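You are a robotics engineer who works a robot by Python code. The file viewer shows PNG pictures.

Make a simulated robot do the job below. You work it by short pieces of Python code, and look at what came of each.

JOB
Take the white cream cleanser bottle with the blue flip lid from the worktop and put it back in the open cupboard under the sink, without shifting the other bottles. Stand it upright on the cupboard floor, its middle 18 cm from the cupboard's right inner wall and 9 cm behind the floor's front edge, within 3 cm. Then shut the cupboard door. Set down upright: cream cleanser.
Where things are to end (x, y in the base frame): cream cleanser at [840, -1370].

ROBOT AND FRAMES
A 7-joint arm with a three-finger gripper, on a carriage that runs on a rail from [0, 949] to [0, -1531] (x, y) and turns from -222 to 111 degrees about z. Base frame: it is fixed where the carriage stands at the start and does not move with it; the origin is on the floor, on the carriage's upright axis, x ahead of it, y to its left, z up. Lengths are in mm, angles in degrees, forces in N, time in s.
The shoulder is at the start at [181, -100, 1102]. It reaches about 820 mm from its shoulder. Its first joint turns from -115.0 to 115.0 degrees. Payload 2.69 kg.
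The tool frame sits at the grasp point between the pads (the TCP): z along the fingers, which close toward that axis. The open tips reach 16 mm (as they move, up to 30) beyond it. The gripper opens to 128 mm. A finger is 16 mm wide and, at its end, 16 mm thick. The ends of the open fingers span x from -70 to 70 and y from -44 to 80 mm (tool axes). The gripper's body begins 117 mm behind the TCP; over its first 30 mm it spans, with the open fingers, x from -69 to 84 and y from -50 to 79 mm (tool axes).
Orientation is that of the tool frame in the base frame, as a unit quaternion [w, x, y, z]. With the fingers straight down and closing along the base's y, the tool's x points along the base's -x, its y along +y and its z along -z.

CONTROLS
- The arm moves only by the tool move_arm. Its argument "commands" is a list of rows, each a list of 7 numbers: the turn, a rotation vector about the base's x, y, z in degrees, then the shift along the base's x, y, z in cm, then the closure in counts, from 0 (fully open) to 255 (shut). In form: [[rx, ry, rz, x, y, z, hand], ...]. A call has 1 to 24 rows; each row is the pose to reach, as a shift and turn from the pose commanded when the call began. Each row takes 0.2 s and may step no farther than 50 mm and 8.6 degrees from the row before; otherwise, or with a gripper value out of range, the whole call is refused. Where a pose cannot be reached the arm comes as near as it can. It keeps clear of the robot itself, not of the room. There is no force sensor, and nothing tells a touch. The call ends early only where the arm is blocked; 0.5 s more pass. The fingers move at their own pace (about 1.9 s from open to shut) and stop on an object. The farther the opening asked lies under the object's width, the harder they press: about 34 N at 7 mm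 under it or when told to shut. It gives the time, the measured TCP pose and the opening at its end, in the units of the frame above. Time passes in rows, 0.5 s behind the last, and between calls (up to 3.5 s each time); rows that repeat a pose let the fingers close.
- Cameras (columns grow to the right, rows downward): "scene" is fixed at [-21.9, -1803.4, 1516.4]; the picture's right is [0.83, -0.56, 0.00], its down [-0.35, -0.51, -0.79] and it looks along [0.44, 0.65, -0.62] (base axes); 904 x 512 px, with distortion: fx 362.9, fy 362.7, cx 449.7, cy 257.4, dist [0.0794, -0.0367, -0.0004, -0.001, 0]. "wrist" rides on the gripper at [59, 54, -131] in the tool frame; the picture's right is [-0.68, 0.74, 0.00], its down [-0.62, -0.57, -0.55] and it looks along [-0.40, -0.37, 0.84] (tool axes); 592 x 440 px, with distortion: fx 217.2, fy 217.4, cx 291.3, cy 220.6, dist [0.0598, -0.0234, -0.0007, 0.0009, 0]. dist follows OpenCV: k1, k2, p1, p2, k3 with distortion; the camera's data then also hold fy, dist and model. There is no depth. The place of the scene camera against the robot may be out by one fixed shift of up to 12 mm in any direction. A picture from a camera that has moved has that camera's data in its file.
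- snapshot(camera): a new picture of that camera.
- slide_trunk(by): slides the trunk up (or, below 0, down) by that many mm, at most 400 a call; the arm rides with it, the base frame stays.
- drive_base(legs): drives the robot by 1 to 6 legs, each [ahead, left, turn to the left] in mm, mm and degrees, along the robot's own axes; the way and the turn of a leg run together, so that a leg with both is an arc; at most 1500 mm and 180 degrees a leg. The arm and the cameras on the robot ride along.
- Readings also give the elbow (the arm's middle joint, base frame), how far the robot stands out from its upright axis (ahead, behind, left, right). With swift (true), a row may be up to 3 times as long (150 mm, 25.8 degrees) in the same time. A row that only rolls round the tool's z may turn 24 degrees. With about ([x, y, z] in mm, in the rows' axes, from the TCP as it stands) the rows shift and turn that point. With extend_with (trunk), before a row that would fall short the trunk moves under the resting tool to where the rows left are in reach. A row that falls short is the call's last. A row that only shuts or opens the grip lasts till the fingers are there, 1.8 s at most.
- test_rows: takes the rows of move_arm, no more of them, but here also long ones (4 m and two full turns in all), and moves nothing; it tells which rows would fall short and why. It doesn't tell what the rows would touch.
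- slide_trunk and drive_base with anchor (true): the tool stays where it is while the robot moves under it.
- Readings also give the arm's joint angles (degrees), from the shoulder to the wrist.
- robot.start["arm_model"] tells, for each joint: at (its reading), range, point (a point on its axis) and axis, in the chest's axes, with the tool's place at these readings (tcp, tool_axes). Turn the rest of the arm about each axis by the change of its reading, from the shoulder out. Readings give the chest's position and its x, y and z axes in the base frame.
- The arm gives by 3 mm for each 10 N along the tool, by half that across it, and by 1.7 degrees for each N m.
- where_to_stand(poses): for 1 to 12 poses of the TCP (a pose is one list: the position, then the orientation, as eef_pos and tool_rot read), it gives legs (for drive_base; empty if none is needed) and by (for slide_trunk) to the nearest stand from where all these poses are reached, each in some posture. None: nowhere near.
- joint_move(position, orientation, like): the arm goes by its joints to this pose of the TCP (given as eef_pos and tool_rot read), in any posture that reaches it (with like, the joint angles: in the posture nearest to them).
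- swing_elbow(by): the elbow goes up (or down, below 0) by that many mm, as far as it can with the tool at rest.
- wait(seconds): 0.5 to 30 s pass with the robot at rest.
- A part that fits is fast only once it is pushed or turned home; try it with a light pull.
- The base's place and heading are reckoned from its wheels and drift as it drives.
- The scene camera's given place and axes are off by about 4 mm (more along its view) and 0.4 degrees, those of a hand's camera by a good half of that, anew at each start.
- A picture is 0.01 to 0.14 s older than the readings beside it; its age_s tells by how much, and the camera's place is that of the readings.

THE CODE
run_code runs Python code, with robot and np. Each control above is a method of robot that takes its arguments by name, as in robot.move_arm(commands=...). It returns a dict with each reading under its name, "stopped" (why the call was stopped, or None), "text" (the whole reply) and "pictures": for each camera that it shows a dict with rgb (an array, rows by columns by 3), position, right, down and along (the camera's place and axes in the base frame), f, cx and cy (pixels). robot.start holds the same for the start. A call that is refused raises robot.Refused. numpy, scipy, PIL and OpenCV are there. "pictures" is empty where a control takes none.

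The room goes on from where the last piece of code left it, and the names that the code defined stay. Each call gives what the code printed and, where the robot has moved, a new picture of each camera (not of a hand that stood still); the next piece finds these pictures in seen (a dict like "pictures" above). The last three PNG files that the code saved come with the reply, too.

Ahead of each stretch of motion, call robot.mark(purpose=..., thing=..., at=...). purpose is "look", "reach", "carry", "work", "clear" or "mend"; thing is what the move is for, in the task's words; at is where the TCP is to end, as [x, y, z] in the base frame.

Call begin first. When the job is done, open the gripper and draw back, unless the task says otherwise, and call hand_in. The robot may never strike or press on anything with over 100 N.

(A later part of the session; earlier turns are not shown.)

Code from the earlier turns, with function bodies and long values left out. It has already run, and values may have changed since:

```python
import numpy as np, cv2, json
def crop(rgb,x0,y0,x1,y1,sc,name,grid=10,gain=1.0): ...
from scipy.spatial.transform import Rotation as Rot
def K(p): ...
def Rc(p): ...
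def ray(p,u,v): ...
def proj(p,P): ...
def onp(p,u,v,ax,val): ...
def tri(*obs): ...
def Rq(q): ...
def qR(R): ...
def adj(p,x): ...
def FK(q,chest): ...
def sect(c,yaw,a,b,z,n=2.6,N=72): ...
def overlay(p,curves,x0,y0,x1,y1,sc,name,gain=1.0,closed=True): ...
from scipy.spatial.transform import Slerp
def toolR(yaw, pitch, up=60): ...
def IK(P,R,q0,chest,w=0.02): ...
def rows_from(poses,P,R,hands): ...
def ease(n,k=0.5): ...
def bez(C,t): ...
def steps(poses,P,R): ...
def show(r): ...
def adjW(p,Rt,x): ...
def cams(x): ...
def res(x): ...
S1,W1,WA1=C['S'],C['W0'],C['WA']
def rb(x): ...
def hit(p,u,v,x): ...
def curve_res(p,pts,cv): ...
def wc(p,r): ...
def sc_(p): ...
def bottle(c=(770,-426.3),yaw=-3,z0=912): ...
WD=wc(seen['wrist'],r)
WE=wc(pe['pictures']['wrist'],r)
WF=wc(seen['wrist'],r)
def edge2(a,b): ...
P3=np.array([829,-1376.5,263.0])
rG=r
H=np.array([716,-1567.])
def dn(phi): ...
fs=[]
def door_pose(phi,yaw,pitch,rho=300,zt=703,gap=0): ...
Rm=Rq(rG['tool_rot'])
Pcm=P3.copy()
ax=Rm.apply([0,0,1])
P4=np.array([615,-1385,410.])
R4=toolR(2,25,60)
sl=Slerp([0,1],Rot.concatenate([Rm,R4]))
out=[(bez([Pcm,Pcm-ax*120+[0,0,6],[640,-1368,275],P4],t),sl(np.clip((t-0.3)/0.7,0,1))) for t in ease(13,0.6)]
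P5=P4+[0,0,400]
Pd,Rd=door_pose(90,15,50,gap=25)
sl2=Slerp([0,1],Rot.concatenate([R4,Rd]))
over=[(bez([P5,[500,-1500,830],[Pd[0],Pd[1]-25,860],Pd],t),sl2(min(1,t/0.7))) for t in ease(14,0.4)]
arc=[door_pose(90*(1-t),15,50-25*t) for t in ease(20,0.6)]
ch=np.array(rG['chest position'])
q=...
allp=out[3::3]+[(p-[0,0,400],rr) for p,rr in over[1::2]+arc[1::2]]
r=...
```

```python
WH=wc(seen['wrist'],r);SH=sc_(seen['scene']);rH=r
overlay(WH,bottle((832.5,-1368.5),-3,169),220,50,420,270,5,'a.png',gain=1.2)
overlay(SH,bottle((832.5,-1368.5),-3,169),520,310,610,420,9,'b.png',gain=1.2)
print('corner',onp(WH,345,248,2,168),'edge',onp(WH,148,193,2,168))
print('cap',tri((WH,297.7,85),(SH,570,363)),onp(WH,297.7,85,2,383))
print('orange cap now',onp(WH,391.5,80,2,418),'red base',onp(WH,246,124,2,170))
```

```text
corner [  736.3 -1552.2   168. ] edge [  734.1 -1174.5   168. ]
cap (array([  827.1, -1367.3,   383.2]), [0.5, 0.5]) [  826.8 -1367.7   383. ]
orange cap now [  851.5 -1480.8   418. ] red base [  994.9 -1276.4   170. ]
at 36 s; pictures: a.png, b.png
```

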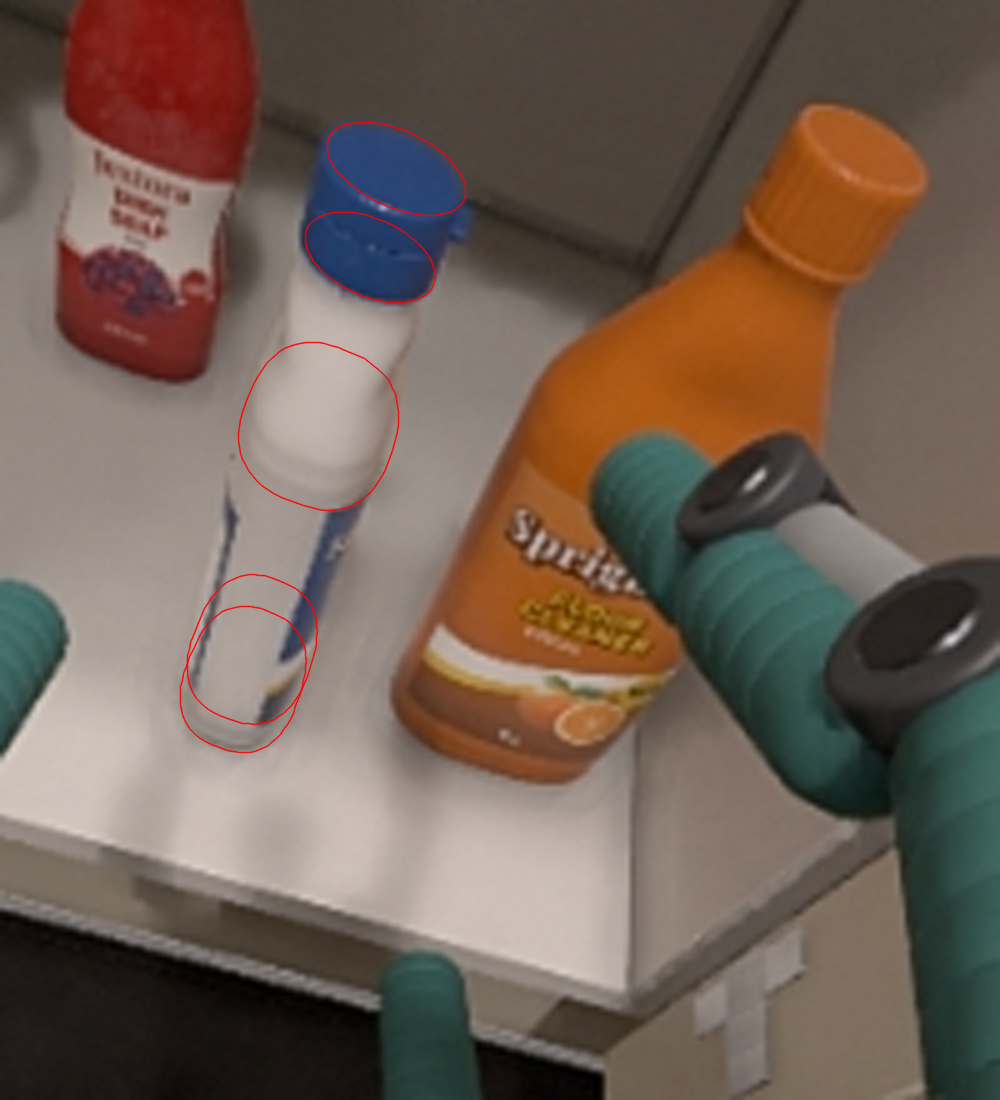

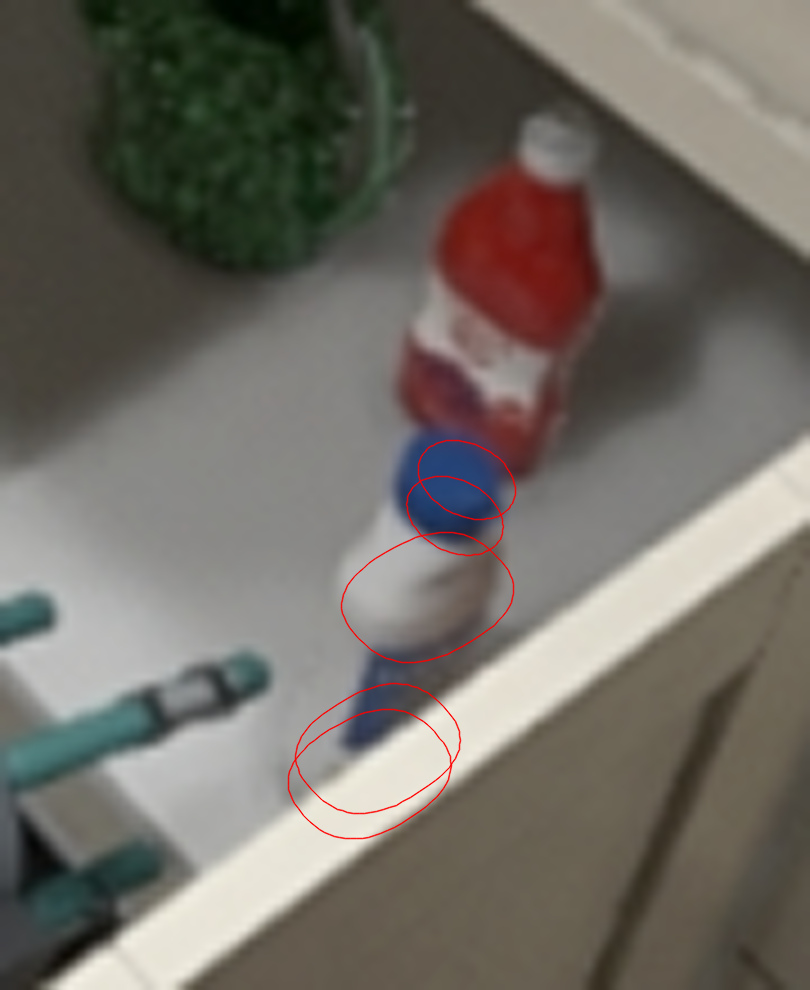

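```python
robot.mark(purpose='reach',thing='cupboard door',at=Pd.round().tolist())
r=robot.slide_trunk(by=400); show(r)
Pn=np.array(r['eef_pos'])+[0.5,0,0.5]
over=[(bez([Pn,[500,-1500,830],[Pd[0],Pd[1]-25,860],Pd],t),sl2(min(1,t/0.7))) for t in ease(15,0.4)]
rows=rows_from(over,Pn,R4,255)
tt=robot.test_rows(commands=rows)['text'];print(tt)
if 'every row is in reach' in tt and Pn[2]>800:
    r=robot.move_arm(commands=rows); show(r)
```

```text
t: 41.1
eef_pos: [616.4, -1385.4, 808.7]
tool_rot: [0.262, 0.723, 0.435, 0.469]
opening: 91.7
joint angles: [38.7, 11.4, 12.1, 125.4, 85.8, 53.8, -27.1]
elbow: [245.7, -1250.2, 1075.4]
trunk travel left (down, up): [-420.0, 570.0]
robot x, y, heading: [0.9, -1085.3, 0.2]
stands out: [663.0, 219.0, 2244.0, 657.0]
chest position: [-0.2, -1083.2, 802.6]
chest axes: [[1.0, 0.0046, -0.0001], [-0.0046, 1.0, 0.0], [0.0001, 0.0, 1.0]]
every row is in reach
t: 44.6
eef_pos: [401.4, -1615.2, 720.8]
tool_rot: [0.132, 0.744, 0.573, 0.316]
opening: 2.4
joint angles: [70.4, 5.1, 41.5, 71.7, 17.4, 86.2, -10.9]
elbow: [169.3, -1441.0, 997.2]
joints allow a turn about the tool's z of: [190.0, -170.0]
trunk travel left (down, up): [-420.0, 570.0]
robot x, y, heading: [0.9, -1085.3, 0.2]
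stands out: [429.0, 218.0, 2244.0, 657.0]
chest position: [-0.3, -1083.1, 802.6]
chest axes: [[1.0, 0.0046, 0.0001], [-0.0046, 1.0, -0.0001], [-0.0001, 0.0001, 1.0]]
at 45 s; pictures: scene, wrist
```

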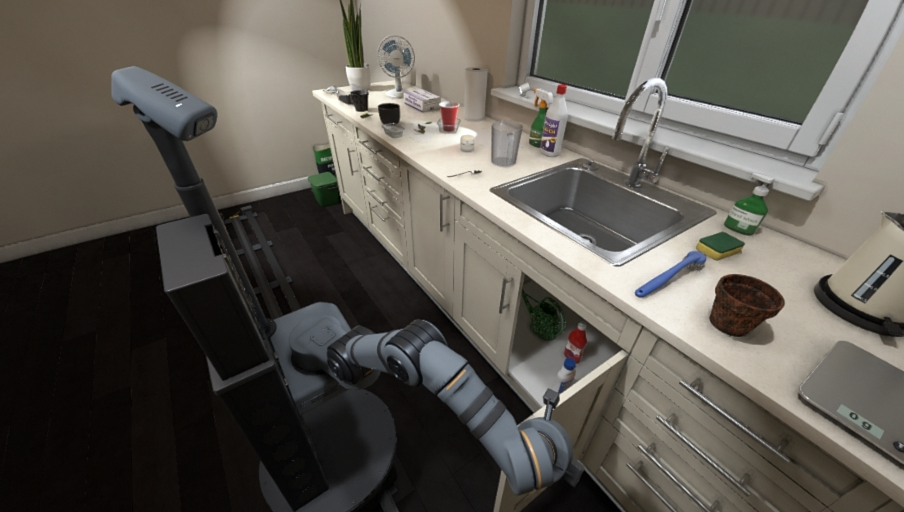

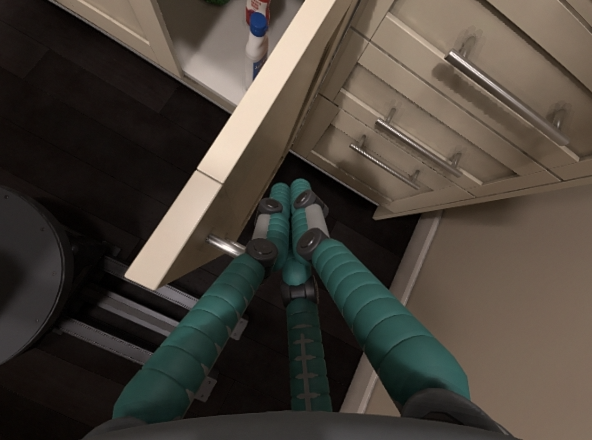

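```python
WI=wc(seen['wrist'],r);rI=r;PI=np.array(r['eef_pos']);RI=Rq(r['tool_rot'])
def doorbox(phi):
    d,n=dn(phi);h=np.r_[H,734];return np.array([h,h+397*d,h+397*d-19*n,h-19*n])
def dense(Q): return np.vstack([np.linspace(a,b,20) for a,b in zip(Q,np.roll(Q,-1,0))])
t_=np.linspace(0,2*np.pi,24)
cam=RI.inv().apply(WI['position']-PI)
cv_=[]
for c,rad in fs:
    v=c-cam;v/=np.linalg.norm(v);a=np.cross(v,[0,0,1]);a/=np.linalg.norm(a);b=np.cross(v,a)
    cv_.append(PI+RI.apply(c+rad*(np.outer(np.cos(t_),a)+np.outer(np.sin(t_),b))))
overlay(WI,[dense(doorbox(90))]+cv_,110,120,370,320,4,'a.png',gain=1.3)
overlay(WI,[cv_[0],cv_[7],cv_[14]],255,165,335,235,12,'b.png',gain=1.3)
print(onp(WI,125,277,2,734),onp(WI,152,290,2,734),onp(WI,197,170,2,734),onp(WI,221,183,2,734))
```

```text
[  322.3 -1554.8   734. ] [  322.1 -1569.8   734. ] [  391.2 -1554.7   734. ] [  391.6 -1570.    734. ]
at 45 s; pictures: a.png, b.png
```

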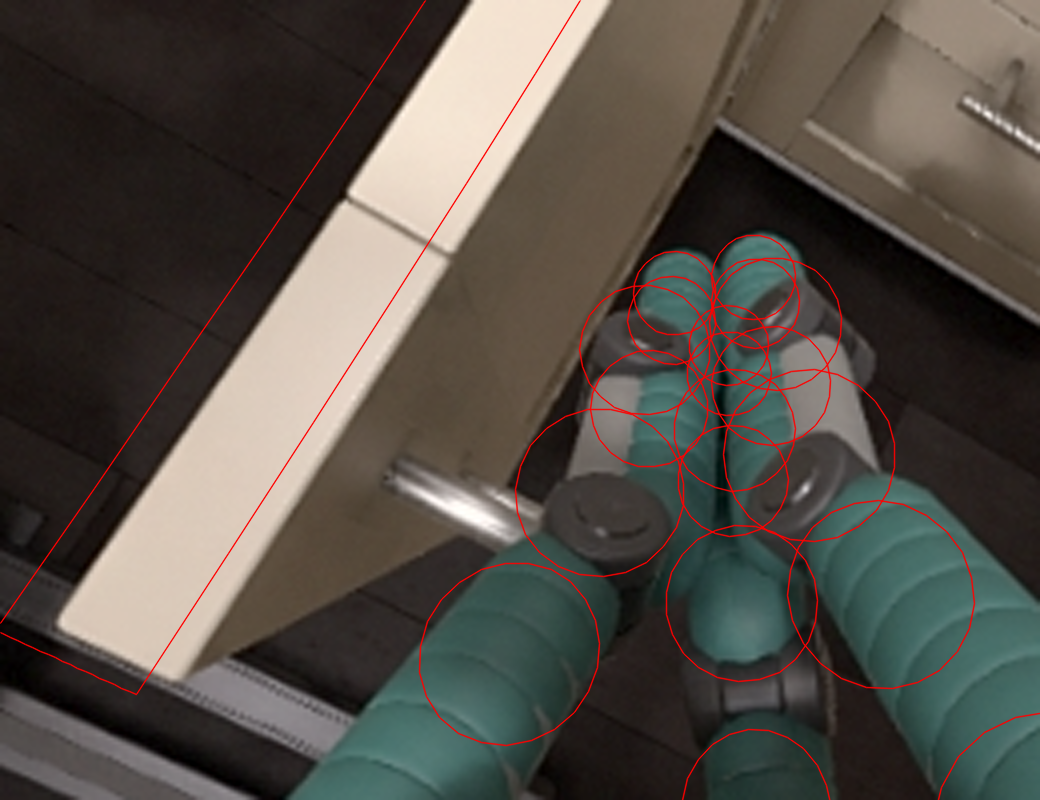

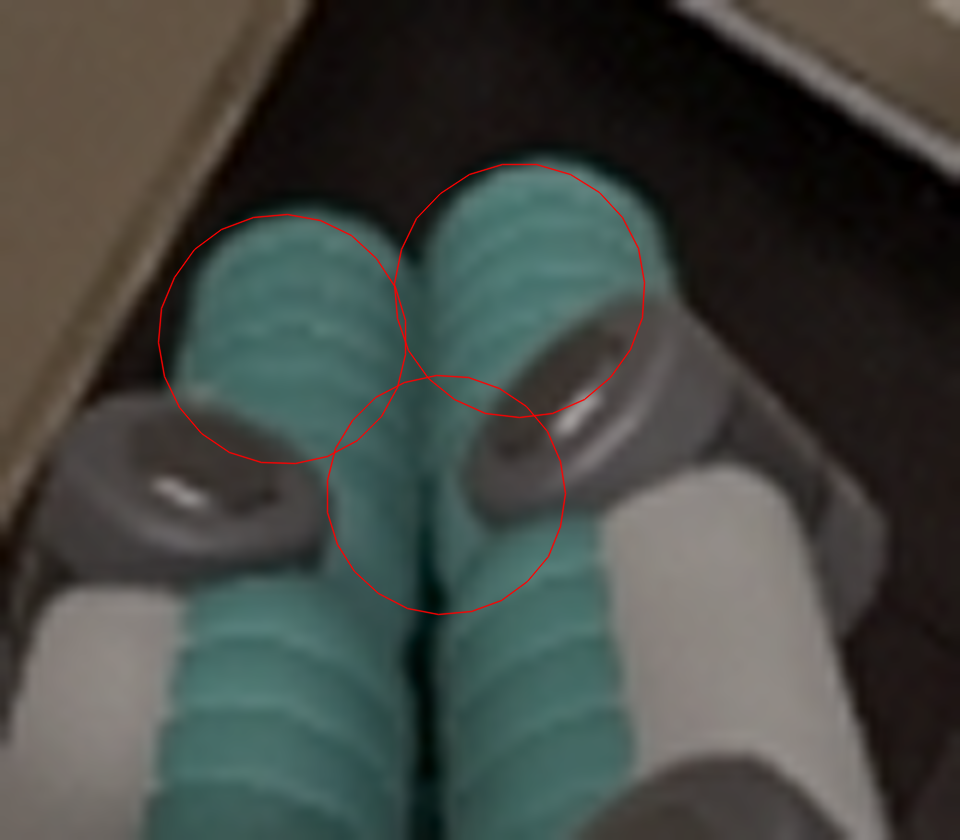

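```python
arc=[door_pose(90,15,50,gap=14),door_pose(90,15,50,gap=2)]
tt_=np.arange(1,23)/22
v=np.minimum(0.35+tt_*2.6,1.0)*np.minimum(1,0.04+(1-tt_)*2.4);sN=np.cumsum(v)/v.sum()
arc+=[door_pose(90*(1-t),15,50-25*t,gap=-1.0*t) for t in sN]
print([p.round().tolist() for p,_ in arc],steps(arc,Pd,Rd))
rows=rows_from(arc,Pd,Rd,255)
tt=robot.test_rows(commands=rows)['text'];print(tt)
if 'every row is in reach' in tt:
    robot.mark(purpose='work',thing='cupboard door',at=arc[-1][0].round().tolist())
    r=robot.move_arm(commands=rows); show(r)
    Pc,Rcmd=arc[-1];print(Pc)
```

```text
[[403.0, -1604.0, 719.0], [403.0, -1592.0, 719.0], [402.0, -1575.0, 719.0], [402.0, -1556.0, 719.0], [404.0, -1534.0, 718.0], [408.0, -1510.0, 718.0], [415.0, -1482.0, 718.0], [425.0, -1454.0, 717.0], [438.0, -1426.0, 717.0], [453.0, -1401.0, 716.0], [472.0, -1376.0, 716.0], [492.0, -1354.0, 715.0], [515.0, -1334.0, 715.0], [540.0, -1317.0, 715.0], [565.0, -1303.0, 714.0], [590.0, -1292.0, 714.0], [612.0, -1284.0, 713.0], [632.0, -1279.0, 713.0], [648.0, -1276.0, 713.0], [662.0, -1274.0, 712.0], [673.0, -1273.0, 712.0], [681.0, -1272.0, 712.0], [685.0, -1272.0, 712.0], [686.0, -1272.0, 712.0]] (np.float64(30.393660138067265), np.float64(1.581277672359284))
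every row is in reach
t: 49.9
eef_pos: [686.7, -1272.2, 712.4]
tool_rot: [0.204, 0.669, 0.516, 0.495]
opening: 2.4
joint angles: [26.9, 10.9, 30.8, 125.4, 98.1, 61.1, -52.5]
elbow: [342.7, -1261.4, 1030.3]
joints allow a turn about the tool's z of: [220.0, -120.0]
trunk travel left (down, up): [-420.0, 570.0]
robot x, y, heading: [0.9, -1085.3, 0.2]
stands out: [716.0, 218.0, 2244.0, 657.0]
chest position: [-0.3, -1083.2, 803.0]
chest axes: [[1.0, 0.0046, 0.0], [-0.0046, 1.0, 0.0], [0.0, 0.0, 1.0]]
[  686.3 -1271.9   711.9]
at 50 s; pictures: scene, wrist
```

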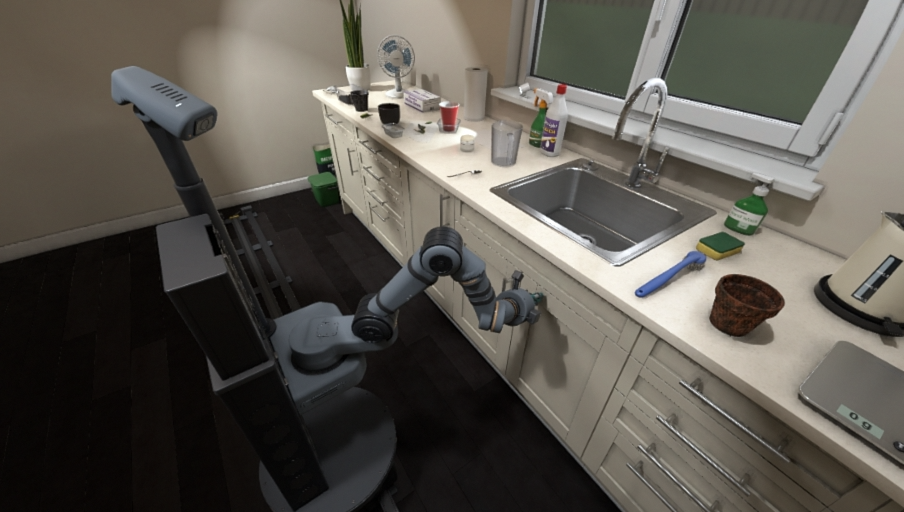

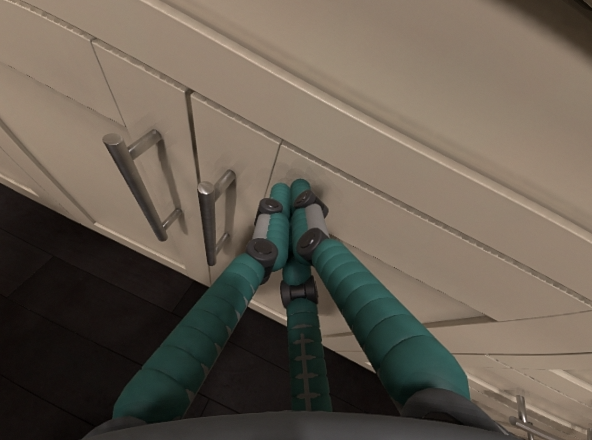

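```python
WJ=wc(seen['wrist'],r)
crop(WJ['rgb'],80,20,330,300,4,'a.png',grid=10,gain=1.1)
crop(WJ['rgb'],160,70,230,120,14,'b.png',grid=5,gain=1.1)
print('handles',onp(WJ,112,139,2,697.5),onp(WJ,206,187.5,2,697.5))
print('tops',onp(WJ,95,40,2,734),onp(WJ,186,91,2,734),onp(WJ,193,94.5,2,734),onp(WJ,280,142,2,734))
```

```text
handles [  679.7 -1137.6   697.5] [  679.9 -1210.5   697.5]
tops [  719.6 -1105.5   734. ] [  718.2 -1173.2   734. ] [  718.5 -1178.2   734. ] [  718.6 -1244.6   734. ]
at 50 s; pictures: a.png, b.png
```

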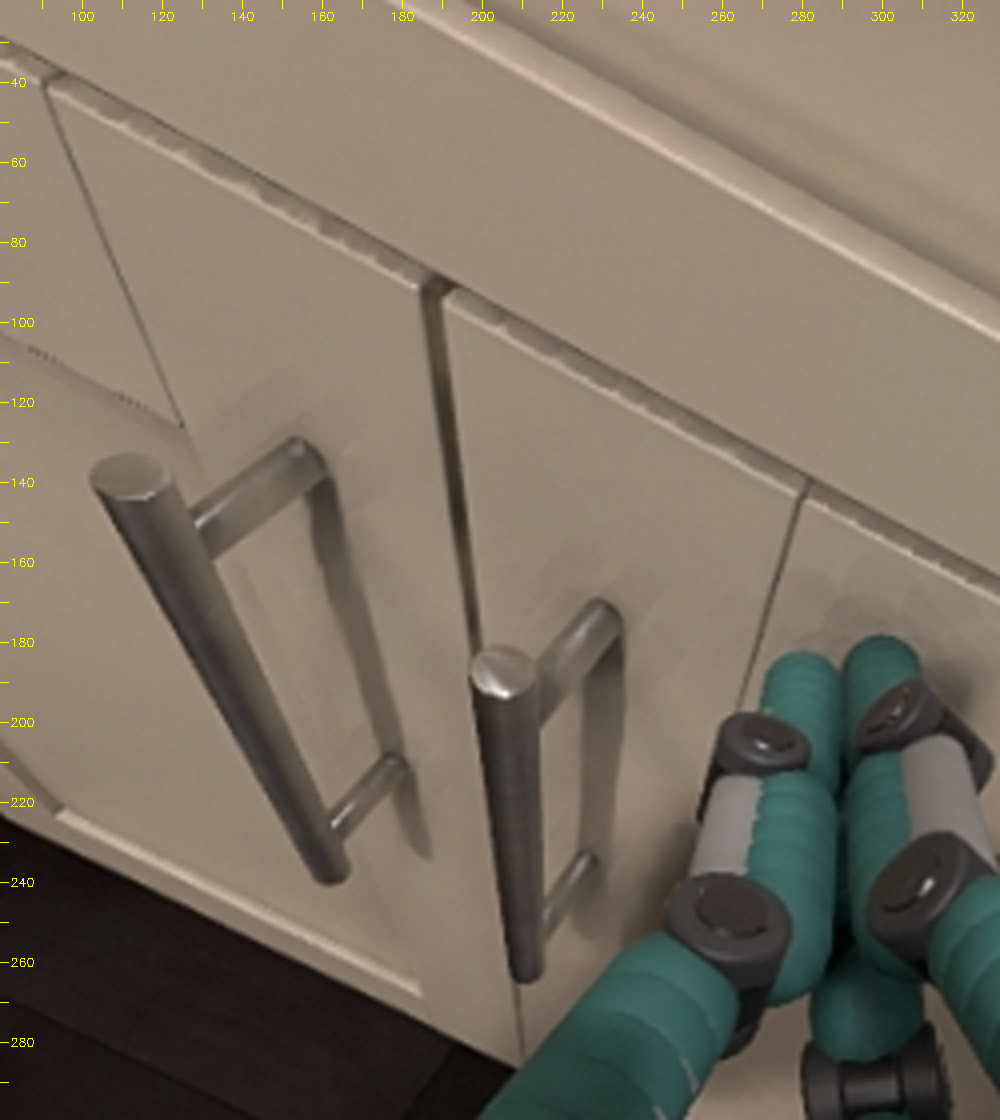

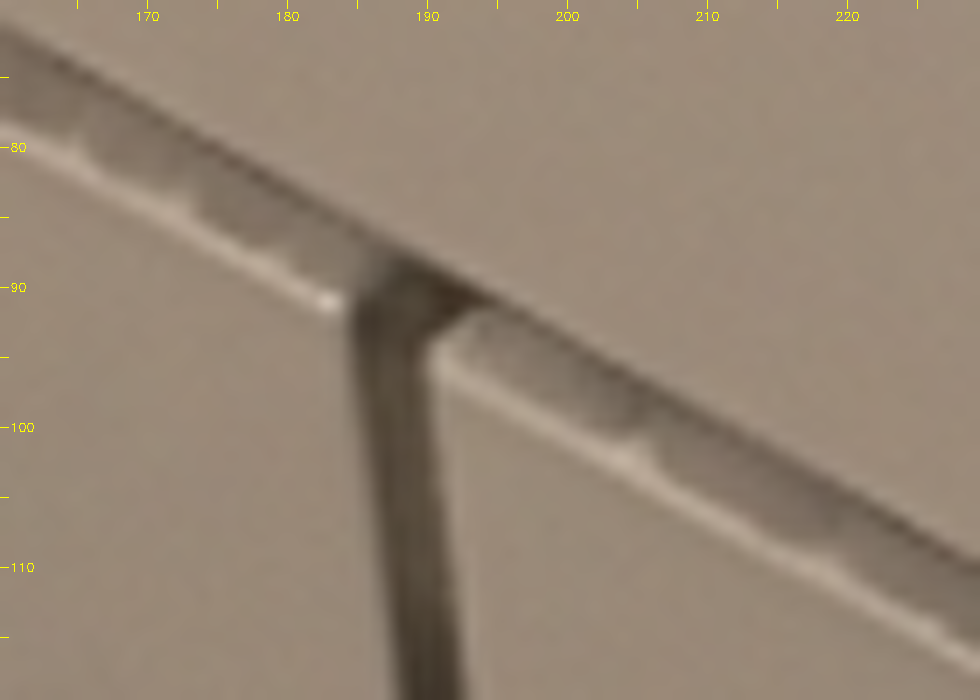

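```python
Pe=Pc-Rcmd.apply([0,0,135])+[0,-15,0]
tt_=np.arange(1,13)/12;sN=np.sin(tt_*np.pi/2)*0.6+0.4*(0.5-0.5*np.cos(np.pi*tt_))
back=[(Pc+(Pe-Pc)*t,Rcmd) for t in sN]
hands=[255 if t<0.3 else 0 for t in sN]
rows=rows_from(back,Pc,Rcmd,hands)
tt=robot.test_rows(commands=rows)['text'];print(tt,Pe,hands)
if 'every row is in reach' in tt:
    robot.mark(purpose='clear',thing='cupboard door',at=Pe.round().tolist())
    r=robot.move_arm(commands=rows); show(r)
```

```text
every row is in reach [  568.1 -1318.6   768.9] [255, 255, 255, 0, 0, 0, 0, 0, 0, 0, 0, 0]
t: 52.7
eef_pos: [565.1, -1319.9, 769.8]
tool_rot: [0.205, 0.67, 0.515, 0.494]
opening: 127.4
joint angles: [41.3, 13.0, 13.0, 137.6, 76.2, 68.0, -45.9]
elbow: [240.0, -1265.8, 1073.7]
joints allow a turn about the tool's z of: [210.0, -120.0]
trunk travel left (down, up): [-420.0, 570.0]
robot x, y, heading: [0.9, -1085.3, 0.2]
stands out: [618.0, 219.0, 2244.0, 657.0]
chest position: [-0.4, -1083.2, 803.0]
chest axes: [[1.0, 0.0046, 0.0001], [-0.0046, 1.0, 0.0001], [-0.0001, -0.0001, 1.0]]
at 53 s; pictures: scene, wrist
```

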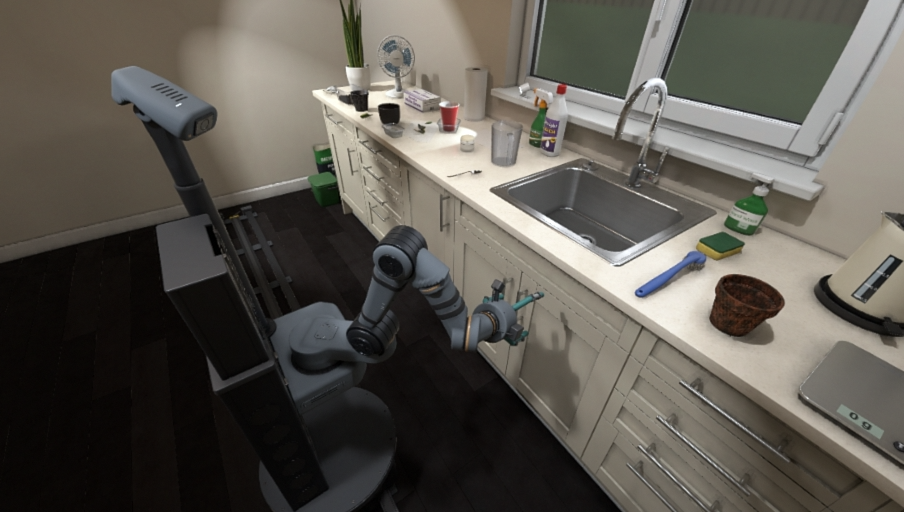

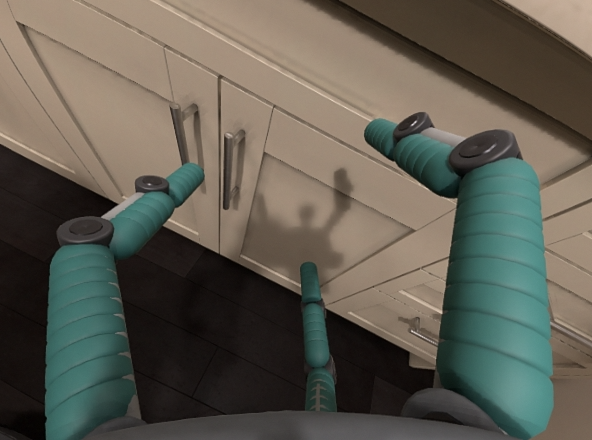

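Request:
hand_in()

```text
Handed in.
```

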